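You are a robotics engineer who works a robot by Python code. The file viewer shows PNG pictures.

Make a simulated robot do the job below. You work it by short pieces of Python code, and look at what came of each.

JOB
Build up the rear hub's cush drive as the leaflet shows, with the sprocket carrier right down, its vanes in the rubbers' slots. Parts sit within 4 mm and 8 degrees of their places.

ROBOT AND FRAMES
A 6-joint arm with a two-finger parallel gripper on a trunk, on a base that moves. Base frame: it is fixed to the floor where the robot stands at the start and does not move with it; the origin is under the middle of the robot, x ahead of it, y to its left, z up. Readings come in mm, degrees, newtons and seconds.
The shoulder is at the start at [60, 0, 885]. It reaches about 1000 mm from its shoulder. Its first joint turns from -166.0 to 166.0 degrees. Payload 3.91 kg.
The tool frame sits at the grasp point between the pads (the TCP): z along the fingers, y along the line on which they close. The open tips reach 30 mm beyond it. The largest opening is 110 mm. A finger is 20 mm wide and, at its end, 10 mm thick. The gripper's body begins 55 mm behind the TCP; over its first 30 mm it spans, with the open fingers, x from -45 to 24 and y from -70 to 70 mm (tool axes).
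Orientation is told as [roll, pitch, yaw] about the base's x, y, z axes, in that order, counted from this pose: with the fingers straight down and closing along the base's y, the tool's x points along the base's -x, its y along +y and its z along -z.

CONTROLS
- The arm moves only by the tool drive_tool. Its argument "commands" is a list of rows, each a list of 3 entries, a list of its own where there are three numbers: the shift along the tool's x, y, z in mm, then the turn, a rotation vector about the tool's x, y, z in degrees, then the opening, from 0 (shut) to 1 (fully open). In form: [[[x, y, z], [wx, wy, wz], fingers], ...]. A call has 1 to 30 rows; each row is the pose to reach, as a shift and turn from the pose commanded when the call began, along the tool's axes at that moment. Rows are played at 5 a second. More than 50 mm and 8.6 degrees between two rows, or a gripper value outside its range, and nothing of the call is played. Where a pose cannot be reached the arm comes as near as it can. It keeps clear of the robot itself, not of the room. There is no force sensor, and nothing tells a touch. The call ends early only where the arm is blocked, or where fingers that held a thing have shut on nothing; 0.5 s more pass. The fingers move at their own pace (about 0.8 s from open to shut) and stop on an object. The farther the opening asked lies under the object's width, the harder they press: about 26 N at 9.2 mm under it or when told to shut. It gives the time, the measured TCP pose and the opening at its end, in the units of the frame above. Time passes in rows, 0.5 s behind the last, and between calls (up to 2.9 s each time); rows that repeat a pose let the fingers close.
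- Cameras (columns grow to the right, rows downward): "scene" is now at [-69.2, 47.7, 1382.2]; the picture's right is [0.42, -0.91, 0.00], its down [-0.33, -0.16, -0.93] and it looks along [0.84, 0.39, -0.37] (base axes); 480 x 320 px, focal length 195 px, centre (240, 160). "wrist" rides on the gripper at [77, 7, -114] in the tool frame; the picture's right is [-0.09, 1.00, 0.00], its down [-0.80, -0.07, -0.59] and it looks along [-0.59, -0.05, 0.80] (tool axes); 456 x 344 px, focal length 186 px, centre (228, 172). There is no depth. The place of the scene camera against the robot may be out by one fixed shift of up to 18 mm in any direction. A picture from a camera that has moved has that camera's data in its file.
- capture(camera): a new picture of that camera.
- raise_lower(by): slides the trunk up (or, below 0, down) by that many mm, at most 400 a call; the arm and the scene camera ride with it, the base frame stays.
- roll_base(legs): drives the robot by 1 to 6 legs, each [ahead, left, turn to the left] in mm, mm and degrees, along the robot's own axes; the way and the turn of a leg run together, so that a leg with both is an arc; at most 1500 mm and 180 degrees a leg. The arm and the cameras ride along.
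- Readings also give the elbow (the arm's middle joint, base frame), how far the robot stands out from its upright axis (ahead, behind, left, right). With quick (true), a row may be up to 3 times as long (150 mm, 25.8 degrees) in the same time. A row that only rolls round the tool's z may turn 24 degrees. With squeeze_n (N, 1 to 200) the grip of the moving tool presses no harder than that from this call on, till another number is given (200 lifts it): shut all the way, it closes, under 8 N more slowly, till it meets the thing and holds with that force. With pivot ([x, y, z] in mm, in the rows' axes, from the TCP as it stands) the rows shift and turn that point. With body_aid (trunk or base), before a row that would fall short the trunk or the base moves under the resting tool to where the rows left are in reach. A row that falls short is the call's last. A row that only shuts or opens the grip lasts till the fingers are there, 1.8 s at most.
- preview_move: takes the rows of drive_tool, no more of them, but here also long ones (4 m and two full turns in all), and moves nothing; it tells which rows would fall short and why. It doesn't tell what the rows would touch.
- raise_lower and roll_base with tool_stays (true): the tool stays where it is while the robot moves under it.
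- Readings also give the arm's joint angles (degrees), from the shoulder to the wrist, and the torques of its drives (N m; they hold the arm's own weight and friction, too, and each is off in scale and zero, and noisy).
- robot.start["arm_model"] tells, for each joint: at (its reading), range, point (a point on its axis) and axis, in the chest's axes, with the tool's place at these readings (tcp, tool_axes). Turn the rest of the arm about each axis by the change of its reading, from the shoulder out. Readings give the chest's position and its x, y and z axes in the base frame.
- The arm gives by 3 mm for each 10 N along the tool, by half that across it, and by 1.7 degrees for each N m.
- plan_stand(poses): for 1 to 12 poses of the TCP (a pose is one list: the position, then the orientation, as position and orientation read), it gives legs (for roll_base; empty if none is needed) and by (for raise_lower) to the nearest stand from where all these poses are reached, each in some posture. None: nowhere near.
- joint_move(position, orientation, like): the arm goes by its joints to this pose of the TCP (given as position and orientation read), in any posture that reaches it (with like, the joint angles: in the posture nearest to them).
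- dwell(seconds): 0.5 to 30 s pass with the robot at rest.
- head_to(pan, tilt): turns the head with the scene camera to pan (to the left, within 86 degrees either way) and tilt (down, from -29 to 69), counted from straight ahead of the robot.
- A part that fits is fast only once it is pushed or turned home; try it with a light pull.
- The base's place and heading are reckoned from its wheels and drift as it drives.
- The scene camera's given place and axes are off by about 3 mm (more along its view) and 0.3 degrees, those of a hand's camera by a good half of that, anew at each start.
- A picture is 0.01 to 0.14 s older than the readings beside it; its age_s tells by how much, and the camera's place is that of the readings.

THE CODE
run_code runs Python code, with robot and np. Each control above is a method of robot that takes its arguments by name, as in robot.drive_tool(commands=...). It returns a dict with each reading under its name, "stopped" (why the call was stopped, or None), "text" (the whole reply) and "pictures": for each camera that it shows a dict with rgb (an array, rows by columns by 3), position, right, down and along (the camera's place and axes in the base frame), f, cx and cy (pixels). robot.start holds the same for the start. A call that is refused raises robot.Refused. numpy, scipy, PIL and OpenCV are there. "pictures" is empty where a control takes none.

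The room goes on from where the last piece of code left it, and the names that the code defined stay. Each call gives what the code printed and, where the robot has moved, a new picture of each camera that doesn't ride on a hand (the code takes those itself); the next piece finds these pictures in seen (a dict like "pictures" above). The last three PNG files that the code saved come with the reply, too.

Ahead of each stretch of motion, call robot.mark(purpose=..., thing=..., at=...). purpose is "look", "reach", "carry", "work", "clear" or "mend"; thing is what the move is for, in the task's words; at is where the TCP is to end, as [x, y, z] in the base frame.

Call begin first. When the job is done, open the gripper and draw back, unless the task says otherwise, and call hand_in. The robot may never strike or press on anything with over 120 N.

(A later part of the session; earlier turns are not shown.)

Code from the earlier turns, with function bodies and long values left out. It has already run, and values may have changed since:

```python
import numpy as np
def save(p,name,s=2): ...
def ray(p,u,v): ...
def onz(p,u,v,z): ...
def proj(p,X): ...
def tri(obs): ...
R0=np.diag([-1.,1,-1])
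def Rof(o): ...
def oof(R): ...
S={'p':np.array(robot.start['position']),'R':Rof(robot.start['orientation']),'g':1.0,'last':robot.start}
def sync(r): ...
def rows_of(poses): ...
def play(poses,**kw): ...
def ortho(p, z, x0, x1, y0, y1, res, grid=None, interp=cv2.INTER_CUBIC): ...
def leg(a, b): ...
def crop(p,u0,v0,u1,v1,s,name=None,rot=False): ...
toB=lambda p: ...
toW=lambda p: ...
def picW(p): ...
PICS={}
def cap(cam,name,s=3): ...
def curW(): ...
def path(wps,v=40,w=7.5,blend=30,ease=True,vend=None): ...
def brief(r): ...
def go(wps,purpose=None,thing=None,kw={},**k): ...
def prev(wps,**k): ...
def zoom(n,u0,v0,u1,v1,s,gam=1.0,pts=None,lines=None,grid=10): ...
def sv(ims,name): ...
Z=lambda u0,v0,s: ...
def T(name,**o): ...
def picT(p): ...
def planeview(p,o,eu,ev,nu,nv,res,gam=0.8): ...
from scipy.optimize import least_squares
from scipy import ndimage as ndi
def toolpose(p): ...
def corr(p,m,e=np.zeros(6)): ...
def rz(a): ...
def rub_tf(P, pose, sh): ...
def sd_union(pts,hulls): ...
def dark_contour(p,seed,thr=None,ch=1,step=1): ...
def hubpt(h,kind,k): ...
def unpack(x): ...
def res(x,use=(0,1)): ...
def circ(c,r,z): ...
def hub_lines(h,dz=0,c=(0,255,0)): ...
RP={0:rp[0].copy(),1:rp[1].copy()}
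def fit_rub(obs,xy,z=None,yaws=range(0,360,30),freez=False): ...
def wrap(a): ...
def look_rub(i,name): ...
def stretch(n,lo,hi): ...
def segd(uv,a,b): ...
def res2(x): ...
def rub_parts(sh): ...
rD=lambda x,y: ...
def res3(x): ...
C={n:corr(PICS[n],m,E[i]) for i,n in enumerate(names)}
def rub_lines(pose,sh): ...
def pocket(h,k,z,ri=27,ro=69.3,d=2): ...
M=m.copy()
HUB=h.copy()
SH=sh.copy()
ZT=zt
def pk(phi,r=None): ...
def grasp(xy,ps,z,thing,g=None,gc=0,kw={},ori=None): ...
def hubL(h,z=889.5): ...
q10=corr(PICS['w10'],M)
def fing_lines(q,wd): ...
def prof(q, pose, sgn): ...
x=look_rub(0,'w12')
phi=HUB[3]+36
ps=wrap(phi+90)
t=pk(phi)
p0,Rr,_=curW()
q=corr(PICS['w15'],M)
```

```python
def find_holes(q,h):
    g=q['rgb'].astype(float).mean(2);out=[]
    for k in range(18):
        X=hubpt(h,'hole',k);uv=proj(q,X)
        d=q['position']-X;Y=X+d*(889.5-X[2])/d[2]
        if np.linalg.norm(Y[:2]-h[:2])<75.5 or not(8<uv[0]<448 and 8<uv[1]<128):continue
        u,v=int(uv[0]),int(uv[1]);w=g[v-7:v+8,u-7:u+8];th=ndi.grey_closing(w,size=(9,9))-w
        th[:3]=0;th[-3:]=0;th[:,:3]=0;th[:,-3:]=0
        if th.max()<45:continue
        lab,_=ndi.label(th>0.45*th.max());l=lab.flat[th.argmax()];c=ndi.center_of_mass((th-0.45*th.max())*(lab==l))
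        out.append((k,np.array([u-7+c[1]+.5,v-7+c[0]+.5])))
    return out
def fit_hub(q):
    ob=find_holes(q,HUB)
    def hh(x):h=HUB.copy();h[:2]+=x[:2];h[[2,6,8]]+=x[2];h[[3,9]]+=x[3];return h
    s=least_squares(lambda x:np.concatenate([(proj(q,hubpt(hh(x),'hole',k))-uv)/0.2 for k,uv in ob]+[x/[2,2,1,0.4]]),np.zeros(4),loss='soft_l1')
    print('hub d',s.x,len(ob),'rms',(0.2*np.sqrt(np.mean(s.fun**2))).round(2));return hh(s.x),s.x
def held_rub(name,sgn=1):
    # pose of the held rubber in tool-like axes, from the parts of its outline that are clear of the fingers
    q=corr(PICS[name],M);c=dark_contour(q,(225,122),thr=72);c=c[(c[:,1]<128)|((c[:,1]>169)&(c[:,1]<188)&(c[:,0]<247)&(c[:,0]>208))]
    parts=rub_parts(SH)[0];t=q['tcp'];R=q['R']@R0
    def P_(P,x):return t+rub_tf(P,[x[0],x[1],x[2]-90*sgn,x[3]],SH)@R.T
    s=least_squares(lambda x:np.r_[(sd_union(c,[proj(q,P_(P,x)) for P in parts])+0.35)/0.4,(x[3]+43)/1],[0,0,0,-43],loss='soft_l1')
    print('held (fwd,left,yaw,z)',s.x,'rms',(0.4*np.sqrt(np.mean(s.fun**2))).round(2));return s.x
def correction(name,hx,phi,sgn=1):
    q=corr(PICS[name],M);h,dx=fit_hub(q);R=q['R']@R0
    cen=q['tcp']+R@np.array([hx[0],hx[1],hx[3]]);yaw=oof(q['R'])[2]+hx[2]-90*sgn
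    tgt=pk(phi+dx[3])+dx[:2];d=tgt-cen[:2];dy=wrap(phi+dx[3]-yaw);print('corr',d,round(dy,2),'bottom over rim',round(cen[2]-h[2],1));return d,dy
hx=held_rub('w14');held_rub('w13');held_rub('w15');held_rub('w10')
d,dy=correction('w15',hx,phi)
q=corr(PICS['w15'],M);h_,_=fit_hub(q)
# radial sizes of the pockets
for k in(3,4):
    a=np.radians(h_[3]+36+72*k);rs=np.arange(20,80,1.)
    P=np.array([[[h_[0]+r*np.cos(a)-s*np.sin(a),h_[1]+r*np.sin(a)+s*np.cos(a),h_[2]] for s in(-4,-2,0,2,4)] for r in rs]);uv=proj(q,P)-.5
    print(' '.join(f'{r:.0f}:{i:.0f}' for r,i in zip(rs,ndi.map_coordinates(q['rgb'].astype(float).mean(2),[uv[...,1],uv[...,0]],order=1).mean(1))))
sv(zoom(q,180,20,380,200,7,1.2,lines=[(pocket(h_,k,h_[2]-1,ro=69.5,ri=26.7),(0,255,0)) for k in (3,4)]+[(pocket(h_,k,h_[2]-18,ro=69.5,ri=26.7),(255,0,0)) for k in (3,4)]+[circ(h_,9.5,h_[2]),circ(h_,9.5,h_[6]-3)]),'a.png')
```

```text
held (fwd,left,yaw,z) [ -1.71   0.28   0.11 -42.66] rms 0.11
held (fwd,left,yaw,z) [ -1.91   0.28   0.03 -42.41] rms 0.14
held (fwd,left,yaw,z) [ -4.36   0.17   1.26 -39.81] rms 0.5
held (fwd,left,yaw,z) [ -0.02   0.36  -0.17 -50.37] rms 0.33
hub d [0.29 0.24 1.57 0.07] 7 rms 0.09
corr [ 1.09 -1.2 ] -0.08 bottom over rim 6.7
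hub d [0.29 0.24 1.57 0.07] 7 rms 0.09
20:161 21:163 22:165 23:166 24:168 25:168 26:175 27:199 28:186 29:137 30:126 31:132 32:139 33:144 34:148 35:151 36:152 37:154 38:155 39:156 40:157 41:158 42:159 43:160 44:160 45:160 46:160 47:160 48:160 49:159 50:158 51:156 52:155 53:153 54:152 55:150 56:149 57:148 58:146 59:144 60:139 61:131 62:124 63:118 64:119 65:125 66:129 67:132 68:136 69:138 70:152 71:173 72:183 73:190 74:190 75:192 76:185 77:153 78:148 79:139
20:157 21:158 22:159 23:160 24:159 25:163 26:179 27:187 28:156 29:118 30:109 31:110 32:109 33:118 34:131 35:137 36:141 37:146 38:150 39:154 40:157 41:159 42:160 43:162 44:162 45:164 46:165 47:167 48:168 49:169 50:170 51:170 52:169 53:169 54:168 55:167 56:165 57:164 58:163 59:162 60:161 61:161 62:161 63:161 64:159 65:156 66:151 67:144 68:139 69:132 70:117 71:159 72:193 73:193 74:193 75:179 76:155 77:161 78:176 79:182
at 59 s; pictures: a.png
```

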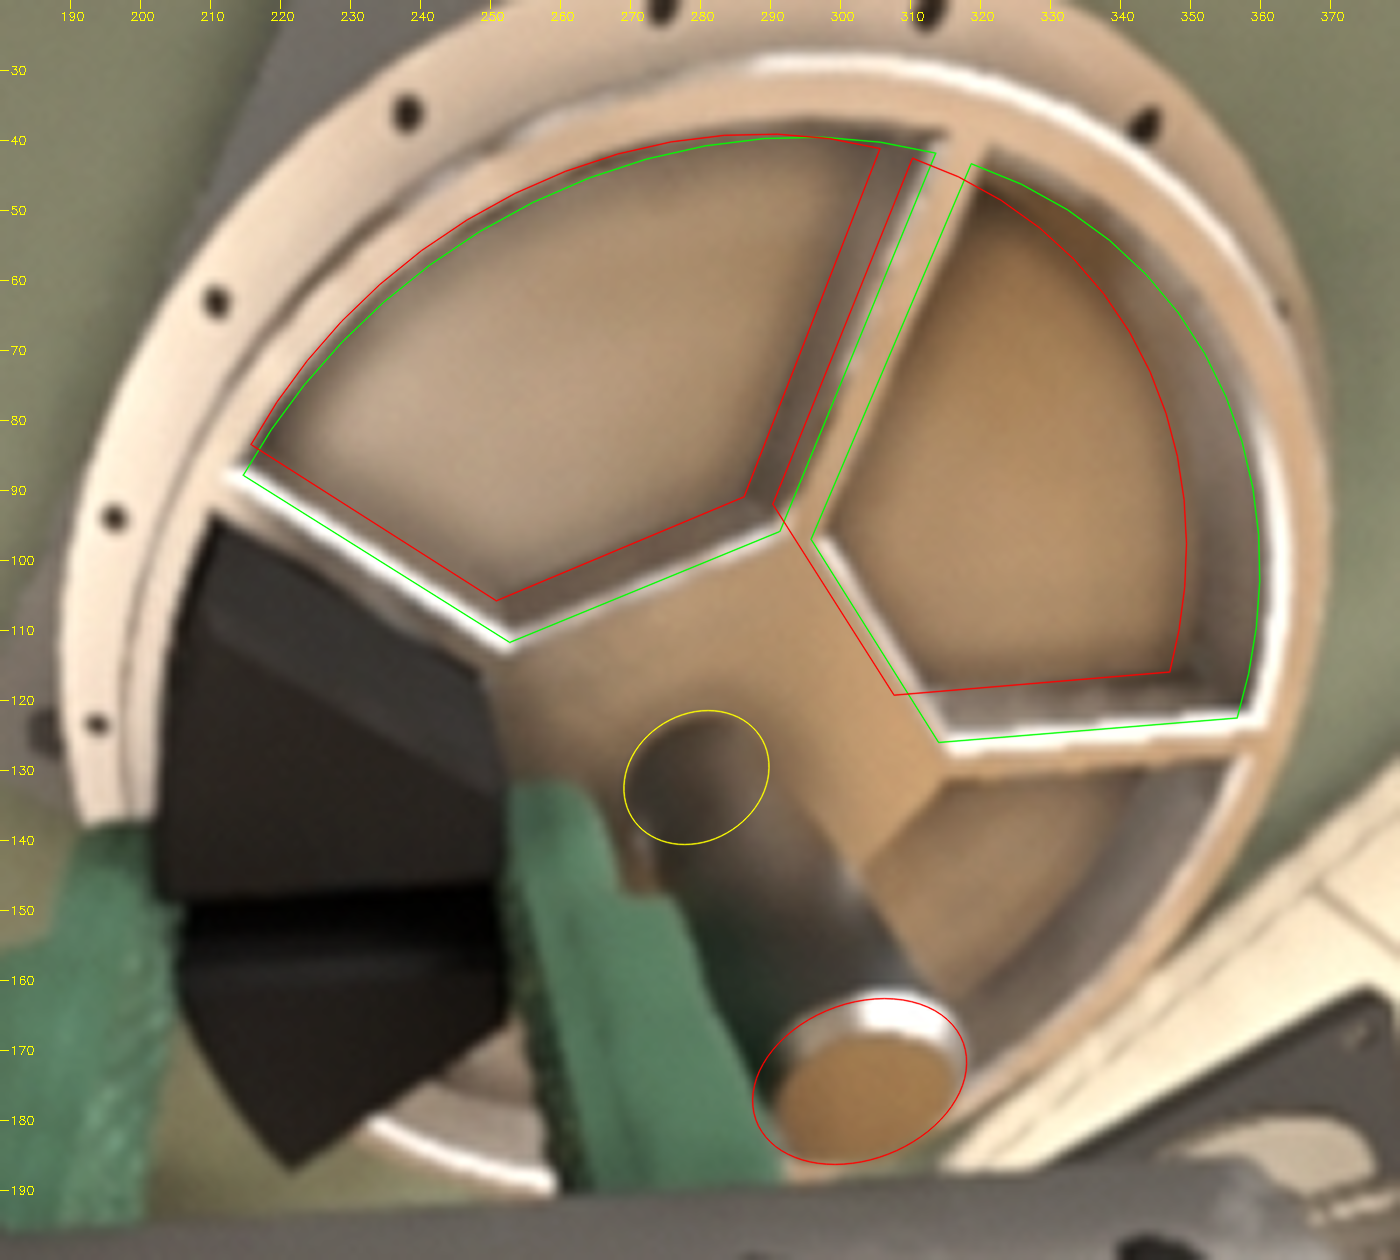

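```python
RG=48.6
def insert(name,hx,phi,thing,sgn=1,z=922.5):
    d,dy=correction(name,hx,phi,sgn);p0,Rr,_=curW();o=oof(Rr)+[0,0,dy];t=p0[:2]+d
    r=go([([*t,p0[2]-3],o,0,3),([*t,z],o,0,4)],'carry',thing);print('cmd',t,z);return r
r=insert('w15',hx,phi,'first rubber')
cap('wrist','w16',2);q=corr(PICS['w16'],M);print(q['tcp']);fit_hub(q)
sv([zoom('w15',185,80,280,195,7,0.7),zoom('w16',185,80,280,195,7,0.7)],'b.png')
```

```text
hub d [0.29 0.24 1.57 0.07] 7 rms 0.09
corr [ 0.52 -1.6 ] -0.08 bottom over rim 6.7
t 60.3 W [455.38 -47.82 922.3 ] [  0.   0. -55.] width 38.9 q [-2.3, 16.7, 0.0, 95.5, 0.0, 67.7, 57.6] tq [0.57, -9.25, -0.01, -5.89, -0.35, -0.05, -0.22] None
cmd [454.9  -46.99] 922.5
[455.45 -48.34 922.31]
hub d [ 0.76 -0.92  0.09  0.12] 7 rms 0.06
at 60 s; pictures: scene, w16.png, b.png
```

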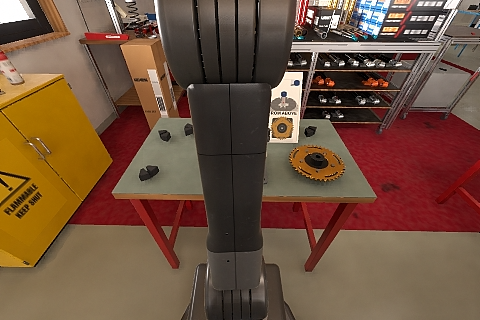

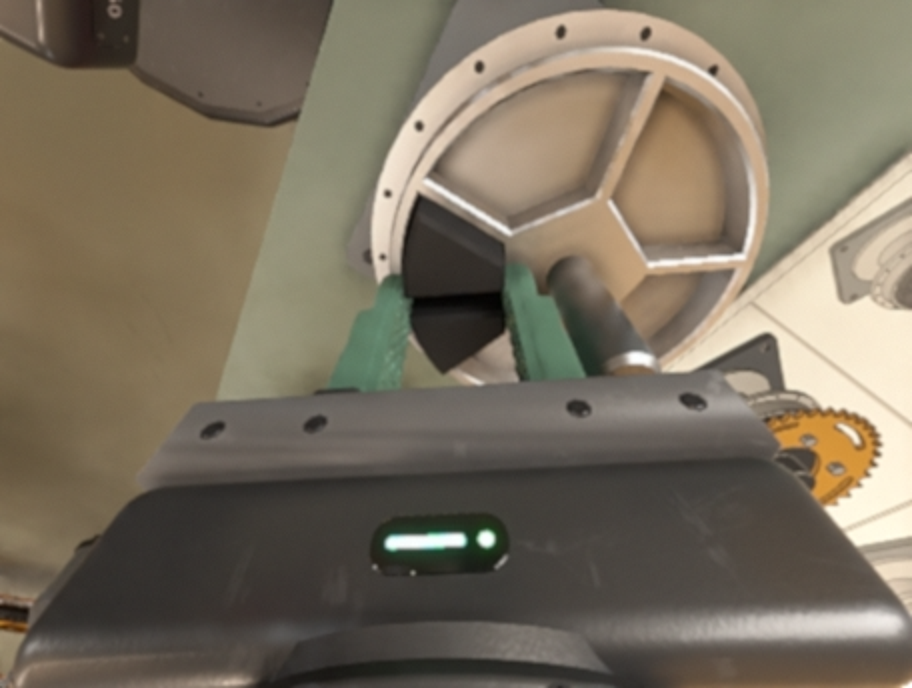

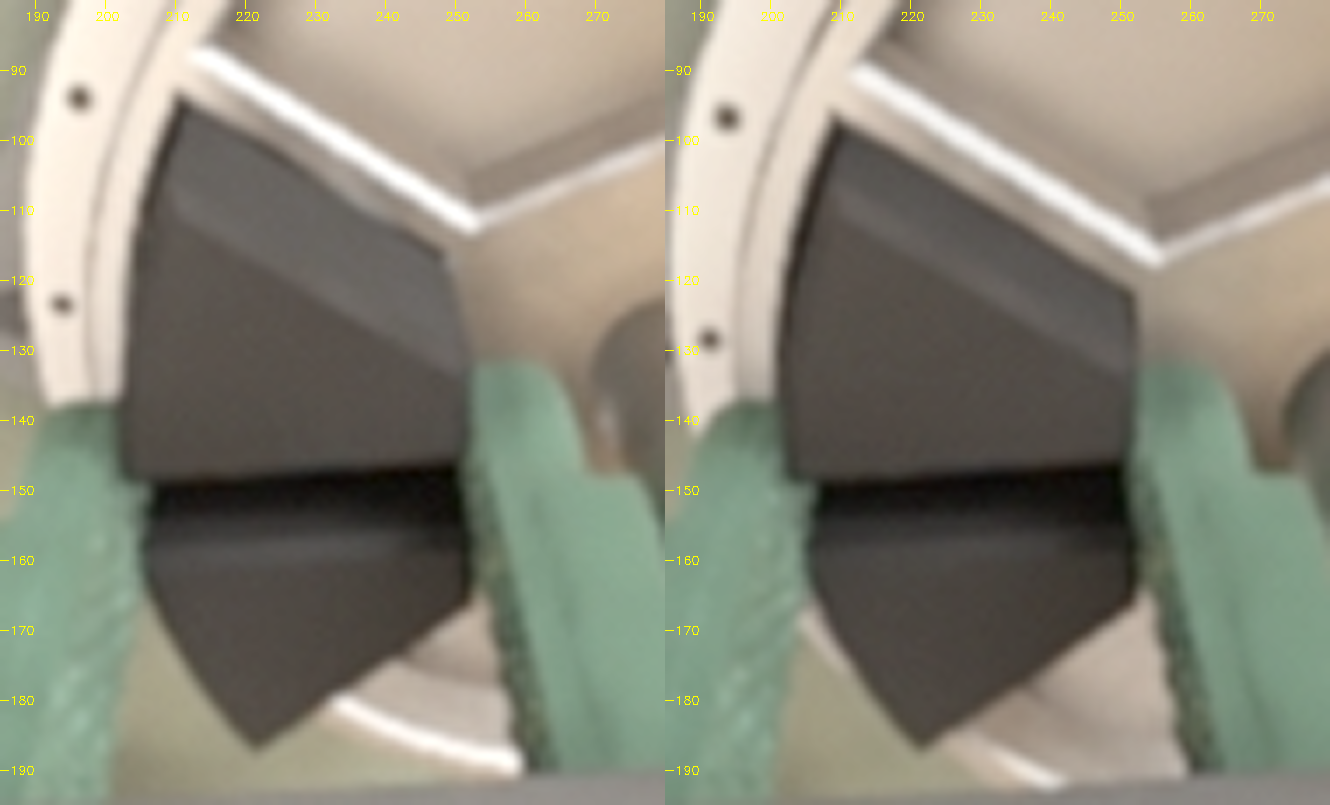

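```python
p0,Rr,_=curW()
robot.mark(purpose='clear',thing='first rubber',at=toB(p0+[0,0,22]).tolist())
r=play([(S['p'],S['R'],44/110)])
cap('wrist','w17',2);q=corr(PICS['w17'],M);print(q['tcp']);fit_hub(q)
sv([zoom('w16',185,80,280,195,7,0.7),zoom('w17',185,80,280,195,7,0.7)],'b.png')
```

```text
t 61.2 W [453.1  -47.47 924.  ] [  0.   0. -55.] width 44.0 q [-2.3, 16.7, 0.0, 95.6, 0.0, 67.7, 57.6] tq [0.66, -9.54, -0.16, -8.08, -0.48, -0.55, -0.07] None
[454.49 -48.42 923.51]
hub d [ 0.59 -0.83  1.13  0.06] 7 rms 0.1
at 61 s; pictures: scene, w17.png, b.png
```

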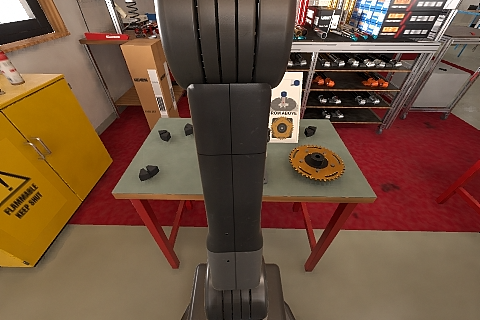

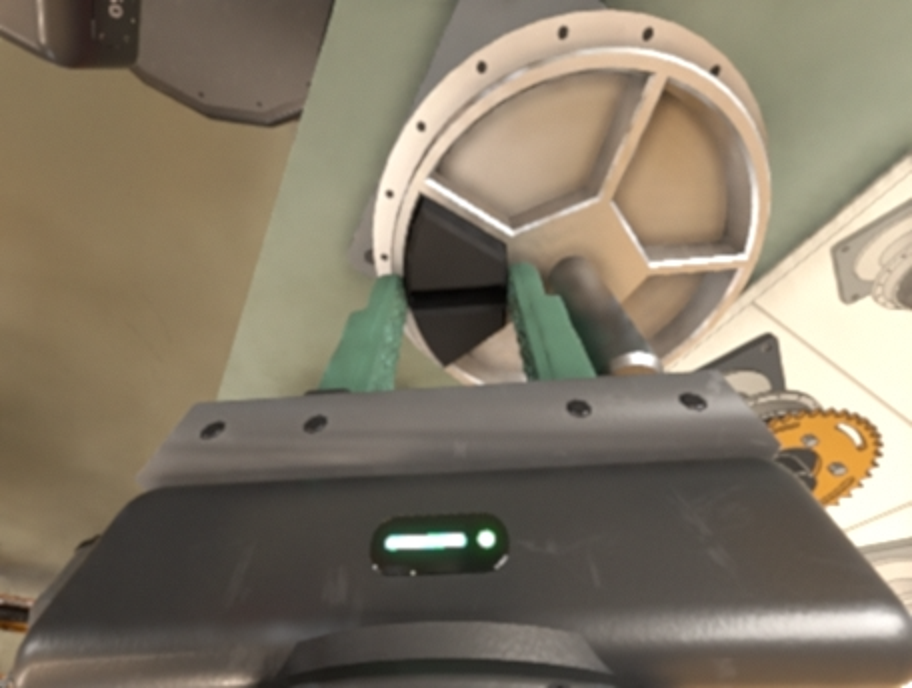

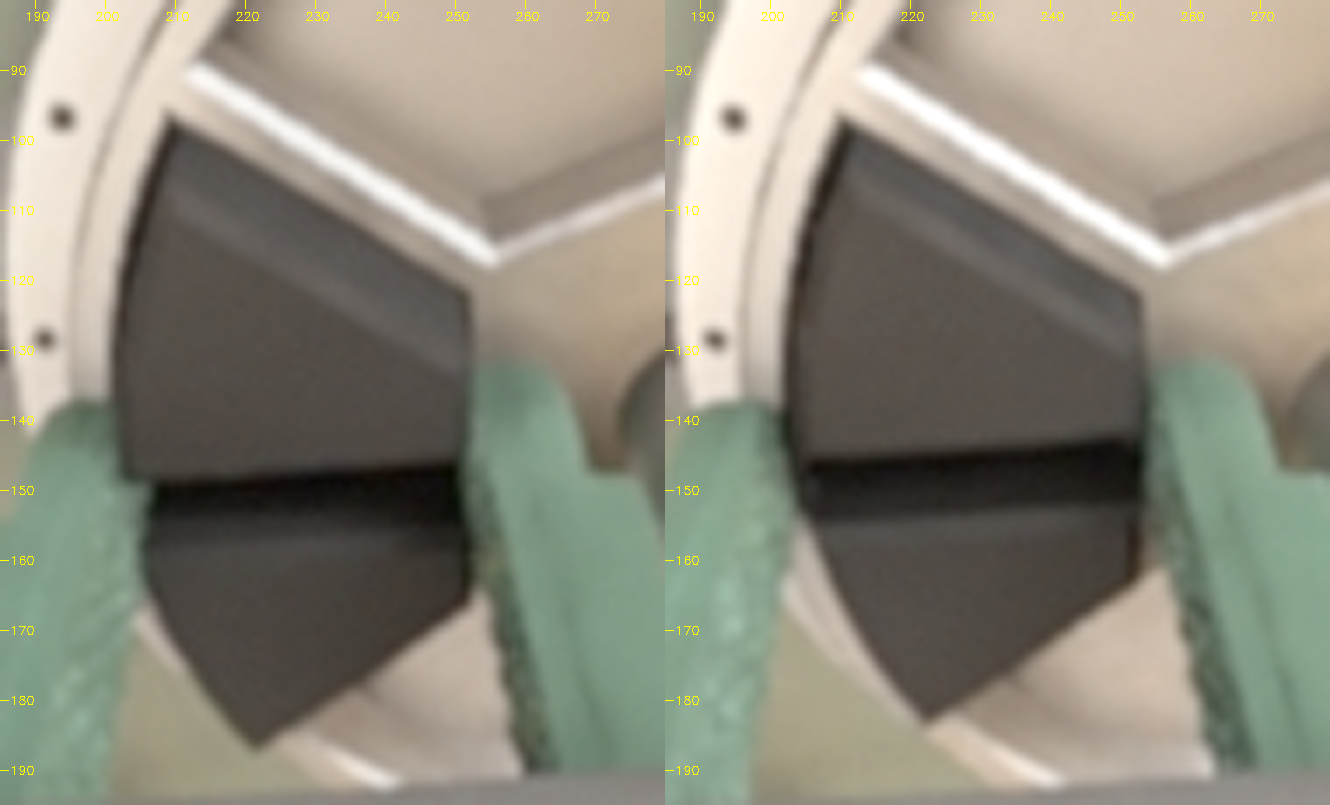

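```python
p0,Rr,_=curW()
go([([*p0[:2],1000],Rr,44/110,25)],'clear','first rubber')
cap('wrist','w18',2);q=corr(PICS['w18'],M);h_,dx=fit_hub(q)
sv(zoom(q,180,60,300,175,8,0.6,lines=rub_lines([*(pk(phi)+dx[:2]),phi,h_[2]-18],SH)[:2]),'b.png')
ps=wrap(RP[1][2]+90)
go([([452,120,995],[0,0,-50],62/110),([*RP[1][:2],915],[0,0,ps],62/110),([*RP[1][:2],880],[0,0,ps],62/110,22)],'reach','second rubber')
x=look_rub(1,'w19')
```

```text
t 62.5 W [455.98 -47.12 997.5 ] [  0.   0. -55.] width 44.0 q [-2.4, 12.5, 0.0, 87.6, 0.0, 79.9, 57.7] tq [1.55, -11.61, 1.01, -8.97, -0.81, -0.23, -0.17] None
hub d [ 1.23 -0.02  0.79  0.14] 9 rms 0.2
t 66.2 W [446.21 342.35 878.7 ] [  0.   -0.1 -42.2] width 62.0 q [-48.6, 33.6, 0.0, 79.3, -0.1, 67.1, 91.3] tq [0.81, -18.91, 0.18, -8.85, -0.73, -0.19, -0.13] None
[([447.8, 341.0, 227.0], np.float64(11.5)), ([447.8, 341.0, 227.0], np.float64(11.5))] rms 0.43
[([448.4, 340.3, 227.1, 797.8], np.float64(2.3)), ([448.4, 340.3, 227.1, 797.8], np.float64(2.3))] rms 0.18
was [446.68 341.33 227.68] tcp [447.21 341.74 878.83] [  0.05  -0.17 -42.3 ]
at 66 s; pictures: scene, b.png, w19.png, a.png
```

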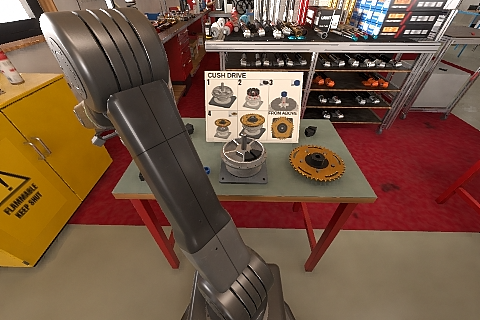

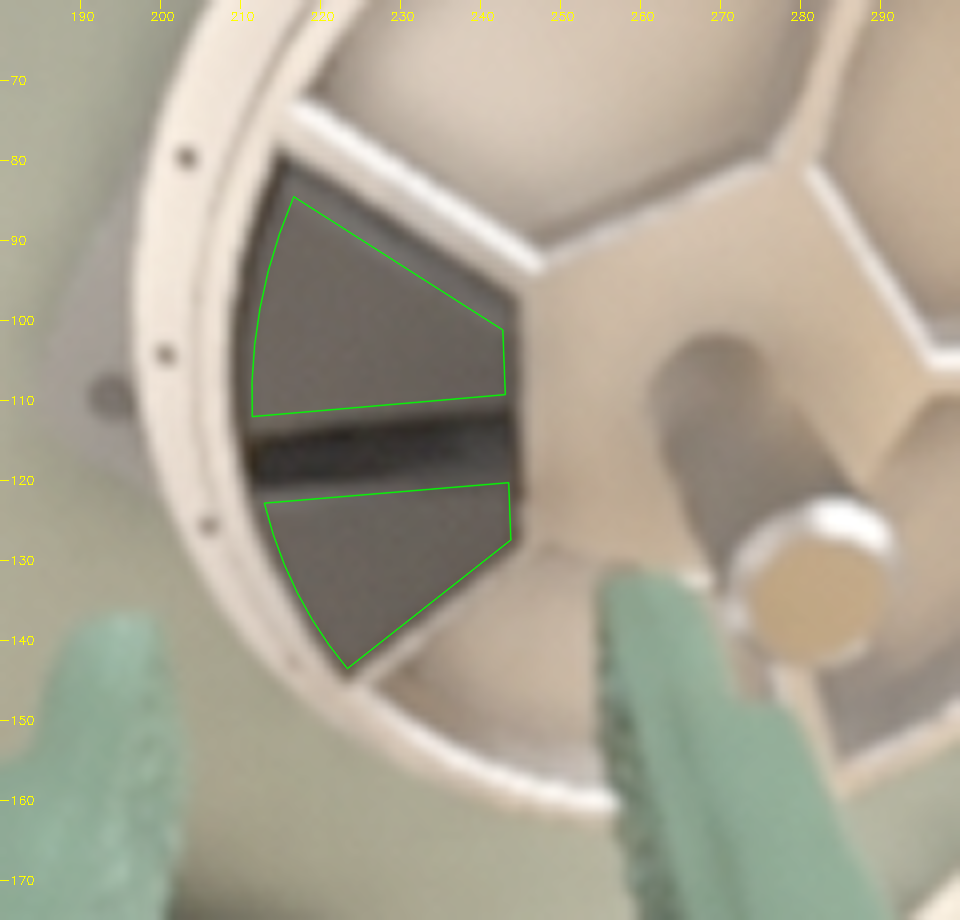

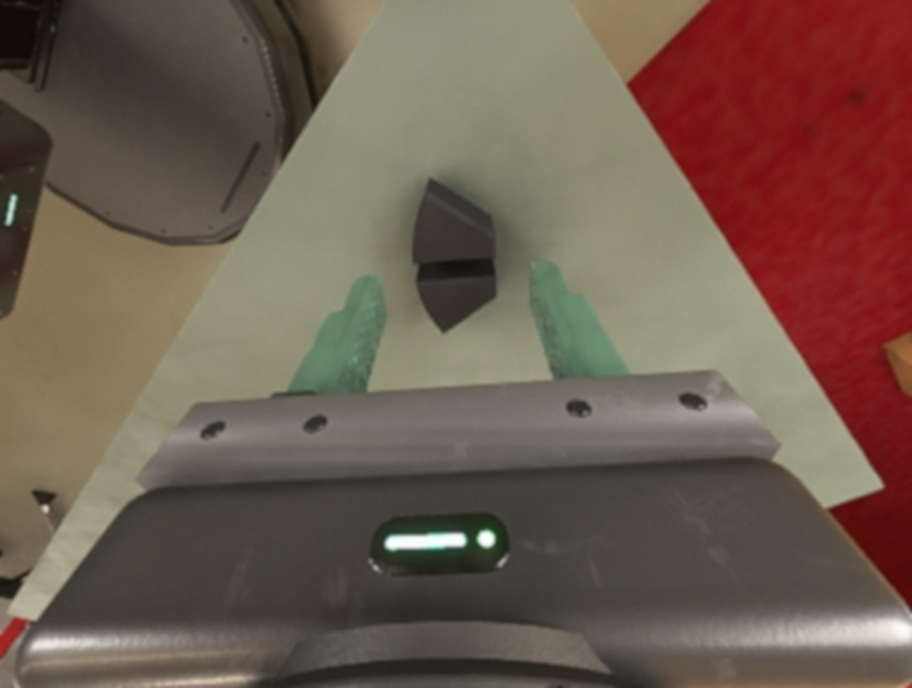

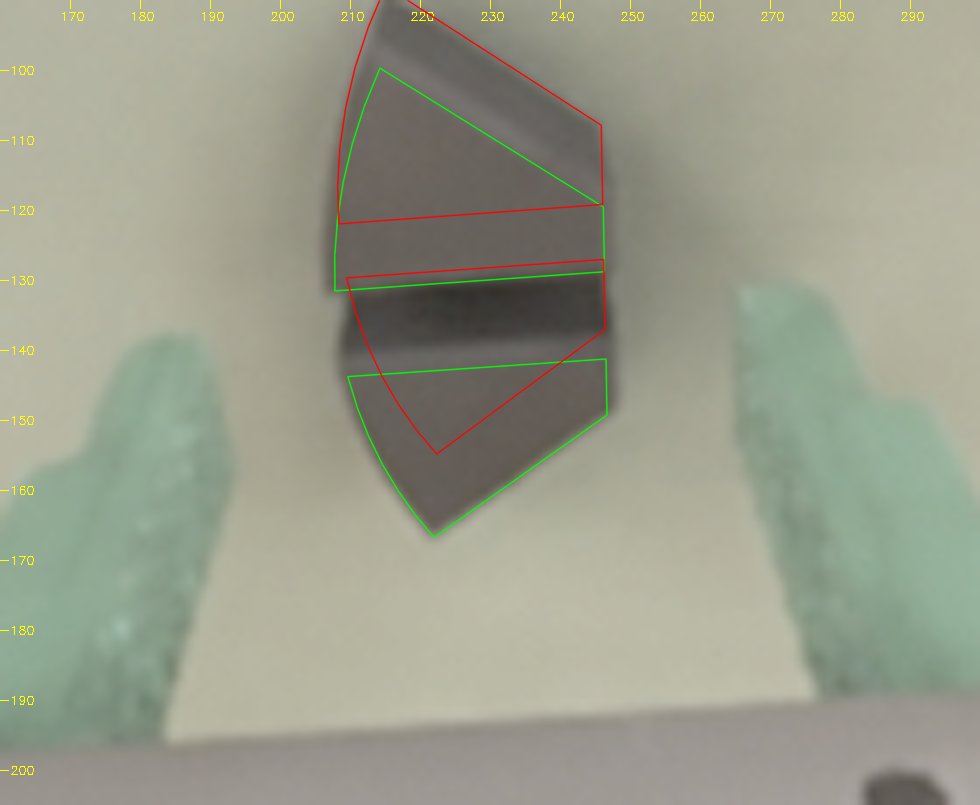

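```python
def fit_rub(obs,xy,z=None,yaws=range(0,360,30),freez=False):
    z=ZT if z is None else z;parts=rub_parts(SH)[0]
    f=lambda x:0.37+np.concatenate([sd_union(c,[proj(q,rub_tf(P,[*x[:3],x[3] if freez else z],SH)) for P in parts]) for q,c in obs])
    s=min([least_squares(f,[*xy,a]+([z] if freez else []),loss='soft_l1',f_scale=0.4) for a in yaws],key=lambda s:s.cost)
    print('rubber',s.x,'rms',np.sqrt(np.mean(s.fun**2)).round(2));return s.x
HUB[:2]+=[0.5,-0.3];HUB[[2,6,8]]+=0.8
RP[1]=x;r=grasp(RP[1][:2],wrap(RP[1][2]+90),844,'second rubber')
cap('wrist','w20',2);hx=held_rub('w20')
assert 37<r['width']<41
phi=HUB[3]+36+144;ps=wrap(phi+90);p0,Rr,_=curW();ps0=oof(Rr)[2];t=pk(phi)-(rz(ps)@[hx[0],hx[1],0])[:2]
r=go([(p0+[0,0,12],Rr,0,8),(p0+[2,-5,50],Rr,0,20),([515,110,1014],[0,0,ps0+0.68*(ps-ps0)],0,30),([*t,1018],[0,0,ps],0,30),([*t,1000],[0,0,ps],0,14),([*t,941],[0,0,ps],0,22)],'carry','second rubber',w=8.2)
cap('wrist','w21',2);correction('w21',hx,phi)
sv([zoom('w20',185,80,280,195,7,0.7),zoom('w21',185,80,280,195,7,0.7)],'b.png')
```

```text
t 68.8 W [448.11 340.53 841.9 ] [ -0.    0.2 -42.7] width 39.1 q [-48.3, 36.3, 0.0, 81.5, 0.2, 62.1, 91.3] tq [1.13, -19.97, 0.11, -8.24, -0.75, -0.05, -0.01] None
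held (fwd,left,yaw,z) [ -0.93   0.25   0.01 -42.22] rms 0.2
t 75.0 W [542.51 -16.67 940.3 ] [ 0.1  0.1 88.9] width 39.1 q [-5.5, 26.0, 0.0, 80.0, -0.1, 74.0, -83.2] tq [0.59, -17.51, -0.15, -9.89, -0.94, -0.12, -0.12] None
hub d [-0.58  0.75 -0.69  0.04] 7 rms 0.08
corr [-1.46 -0.77] -0.03 bottom over rim 8.8
at 75 s; pictures: scene, w20.png, w21.png, b.png
```

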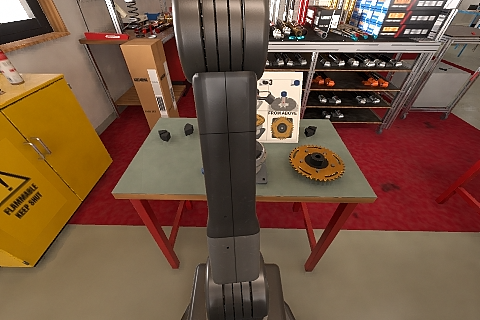

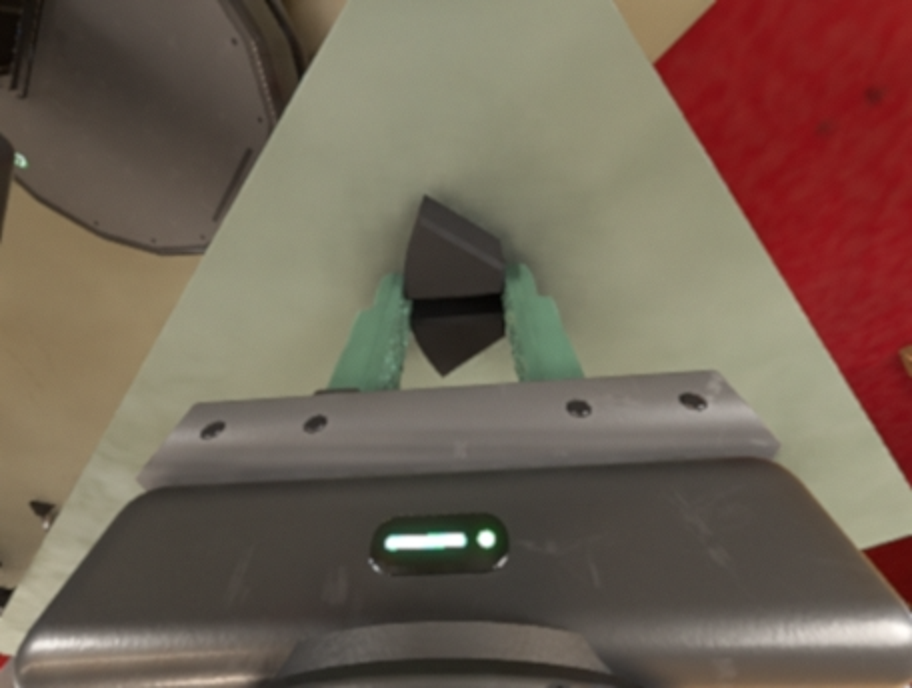

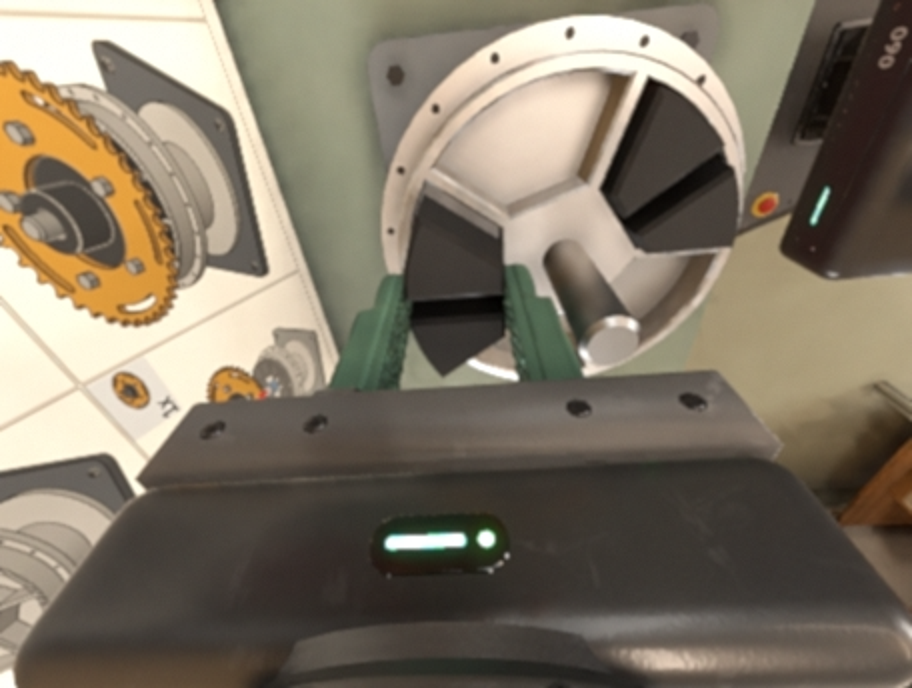

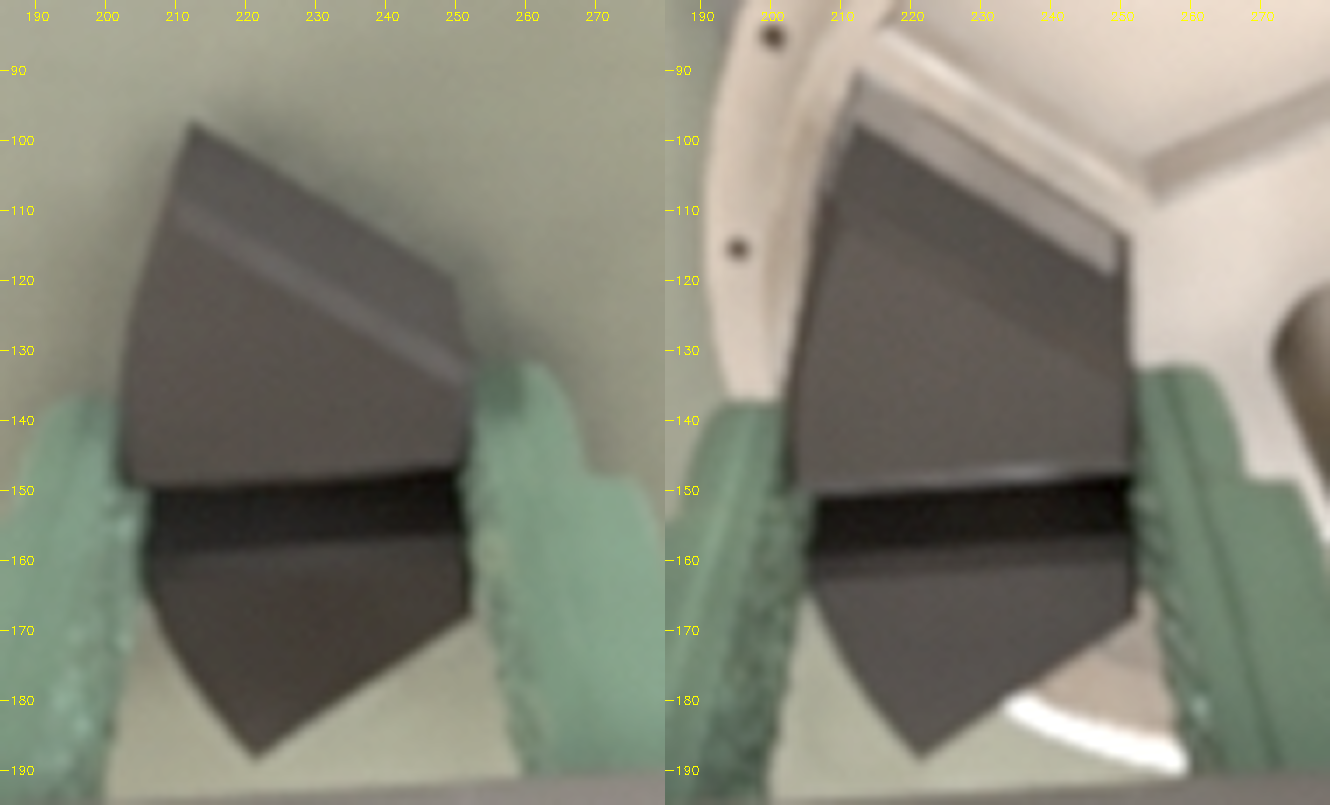

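```python
r=insert('w21',hx,phi,'second rubber',z=924)
cap('wrist','w22',2);correction('w22',hx,phi)
sv([zoom('w21',185,80,280,195,7,0.7),zoom('w22',185,80,280,195,7,0.7)],'b.png')
```

```text
hub d [-0.58  0.75 -0.69  0.04] 7 rms 0.08
corr [-1.46 -0.77] -0.03 bottom over rim 8.8
t 76.7 W [542.   -17.26 922.7 ] [ 0.1  0.1 88.9] width 39.1 q [-5.4, 26.8, 0.0, 81.8, -0.1, 71.3, -83.3] tq [1.62, -15.43, 0.29, -8.4, -0.73, 0.02, -0.16] None
cmd [541.54 -18.98] 924
hub d [-0.92  0.94 -0.31  0.06] 7 rms 0.06
corr [-0.27  0.21] 0.03 bottom over rim -8.9
at 77 s; pictures: scene, w22.png, b.png
```

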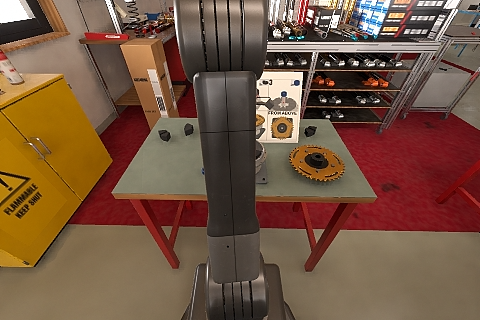

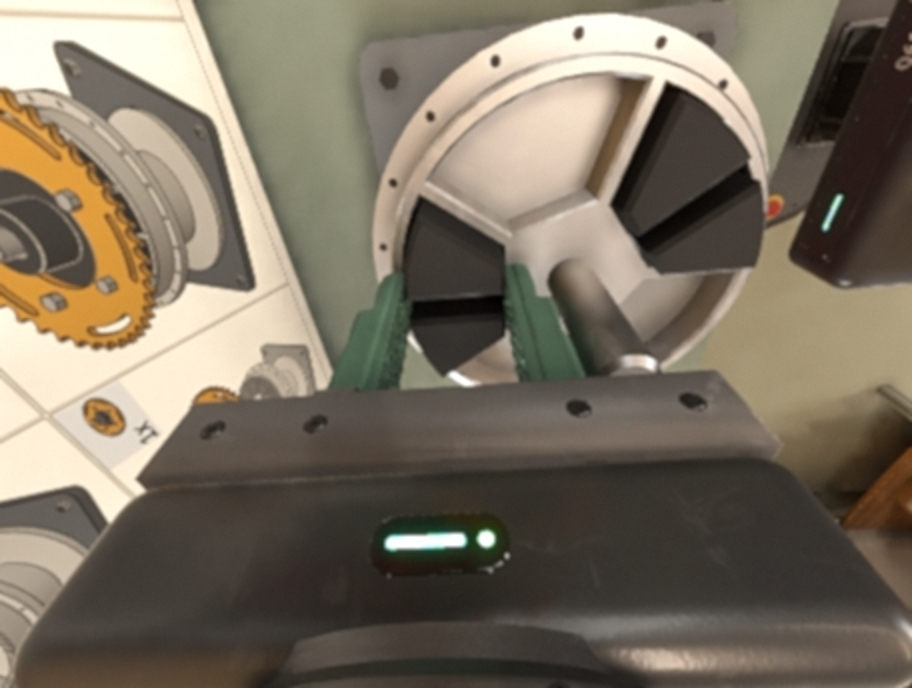

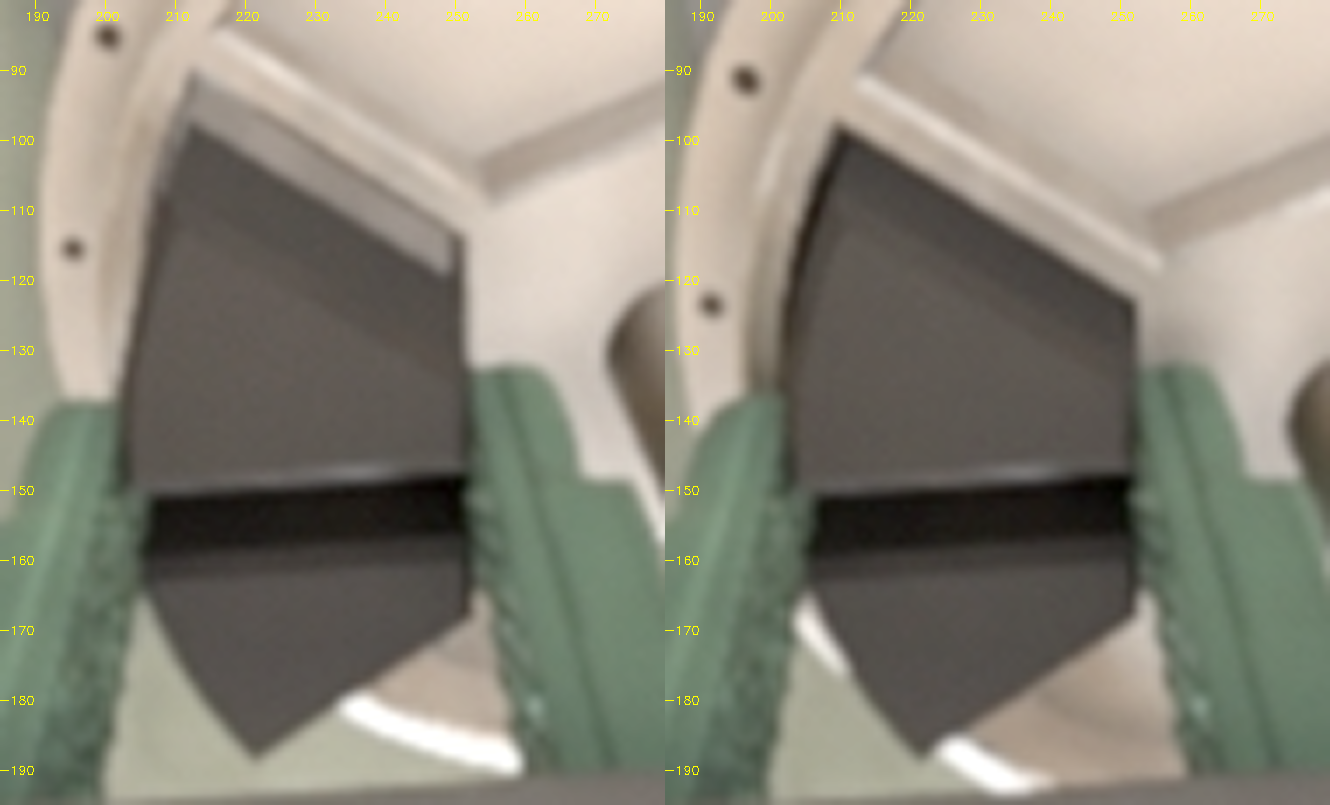

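```python
def release_up(thing,name,phi,g=44/110):
    p0,Rr,_=curW();P=[(S['p'],S['R'],g)]+path([([*p0[:2],1000],Rr,g,25)])
    robot.mark(purpose='clear',thing=thing,at=np.round(P[-1][0],1).tolist());play(P)
    cap('wrist',name,2);q=corr(PICS[name],M);h_,dx=fit_hub(q)
    sv(zoom(q,110,40,350,185,5,0.6,lines=sum([rub_lines([*(pk(f)+dx[:2]),f,h_[2]-18],SH)[:2] for f in phi],[])),'b.png')
done=[HUB[3]+36,phi]
release_up('second rubber','w23',done)
ps=wrap(RP[2][2]-90)
go([([575,180,995],[0,0,66],62/110),([*RP[2][:2],920],[0,0,ps],62/110),([*RP[2][:2],880],[0,0,ps],62/110,22)],'reach','third rubber')
x=look_rub(2,'w24')
```

```text
t 78.7 W [ 541.21  -18.69 1000.6 ] [ 0.1  0.1 88.9] width 43.8 q [-5.2, 23.1, 0.0, 74.1, -0.1, 82.7, -83.5] tq [0.7, -15.73, 0.21, -10.53, -0.87, -0.06, -0.14] None
hub d [-2.29  0.04 -0.59  0.15] 9 rms 0.09
t 82.7 W [688.29 350.3  878.6 ] [-0.   0.3 46.5] width 61.7 q [-34.1, 61.7, 0.0, 27.9, 0.0, 90.6, -12.1] tq [1.06, -29.44, 0.22, -9.69, -0.83, -0.23, -0.26] None
rubber [688.25 350.09 136.23] rms 0.17
rubber [688.34 350.17 136.22 800.32] rms 0.17
was [689.74 349.61 136.21] tcp [689.58 351.47 878.56] [ 0.06  0.32 46.5 ]
at 83 s; pictures: scene, b.png, w24.png, a.png
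```

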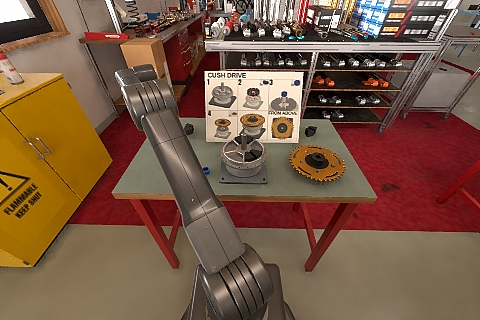

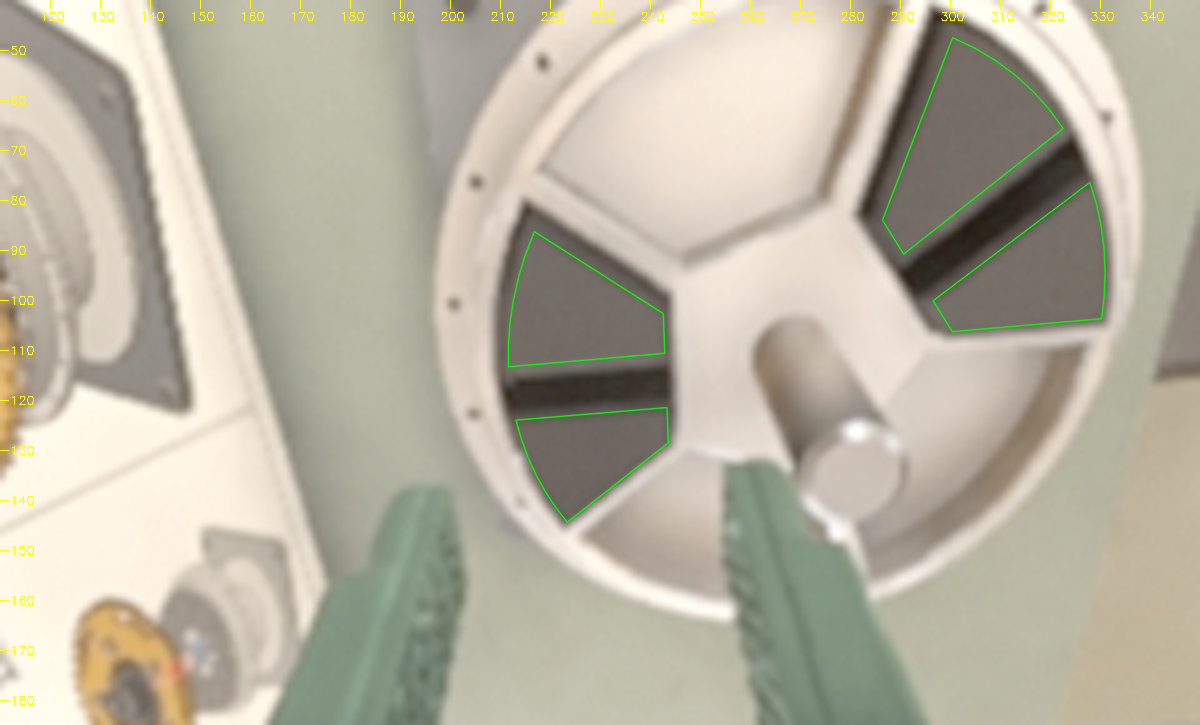

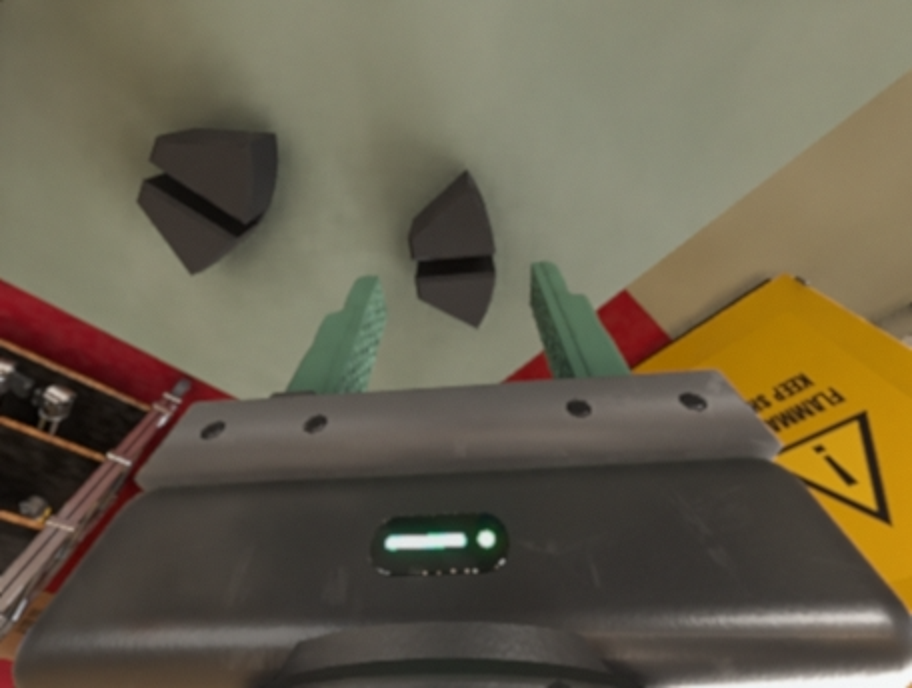

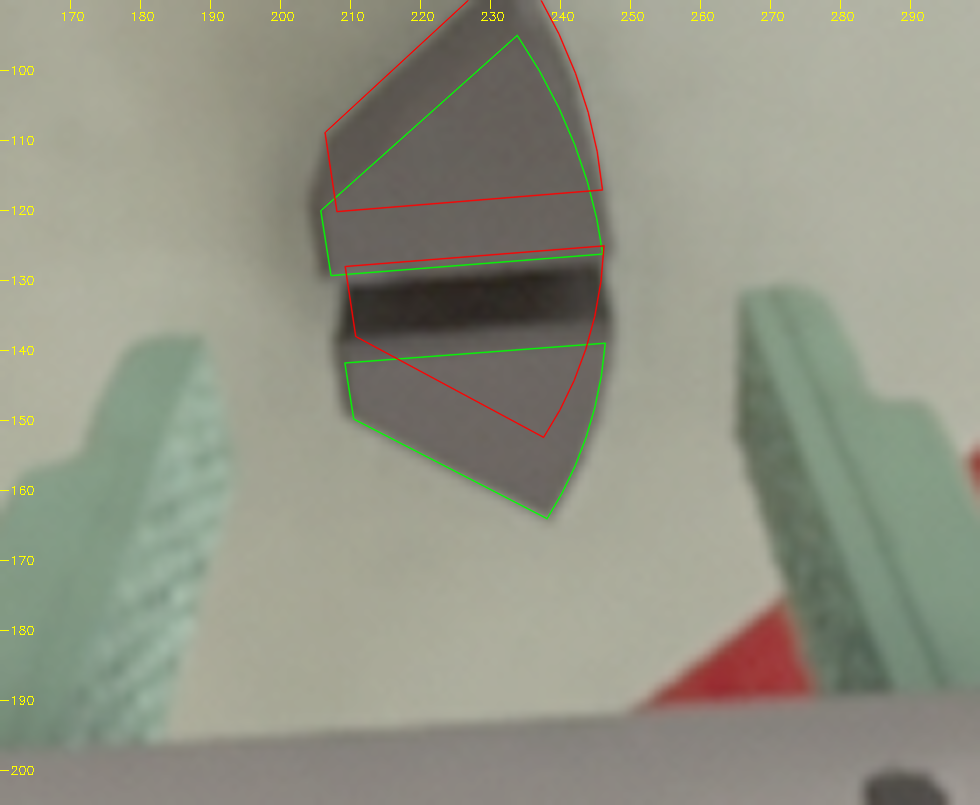

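```python
q=corr(PICS['w24'],M);RP[3]=fit_rub([(q,dark_contour(q,(112,82),thr=72))],RP[3][:2],yaws=[RP[3][2]])
RP[2]=x;r=grasp(RP[2][:2]+[0,-0.8],wrap(RP[2][2]-90),844.5,'third rubber')
cap('wrist','w25',2);hx=held_rub('w25',-1)
assert 37<r['width']<41
phi=HUB[3]-36;ps=wrap(phi-90);p0,Rr,_=curW();ps0=oof(Rr)[2];t=pk(phi)-(rz(ps)@[hx[0],hx[1],0])[:2]+[-0.5,0]
r=go([(p0+[0,0,12],Rr,0,8),(p0+[-4,-4,55],Rr,0,20),([530,125,1014],[0,0,ps0+0.68*(ps-ps0)],0,32),([*t,1018],[0,0,ps],0,30),([*t,1000],[0,0,ps],0,14),([*t,941],[0,0,ps],0,22)],'carry','third rubber',w=8.2)
cap('wrist','w26',2);correction('w26',hx,phi,-1)
sv([zoom('w25',180,80,275,195,7,0.7),zoom('w26',180,80,275,195,7,0.7)],'b.png')
```

```text
rubber [739.13 248.15  92.27] rms 0.96
t 85.0 W [688.09 349.66 843.8 ] [ 0.  -0.2 46.4] width 38.9 q [-34.1, 62.0, 0.0, 32.7, 0.1, 85.0, -12.1] tq [1.97, -28.81, 0.19, -10.35, -0.79, 0.06, -0.12] None
held (fwd,left,yaw,z) [  0.28   0.78  -0.23 -43.63] rms 0.12
t 90.7 W [456.24  11.32 939.5 ] [-0.1  0.  52.7] width 38.9 q [-10.9, 15.3, 0.0, 94.1, -0.1, 70.5, -41.6] tq [0.82, -11.75, 0.09, -9.59, -0.85, 0.0, 0.01] None
hub d [-0.74  0.91  0.07 -0.01] 7 rms 0.07
corr [-1.82 -0.61] 0.4 bottom over rim 7.3
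at 91 s; pictures: scene, w25.png, w26.png, b.png
```

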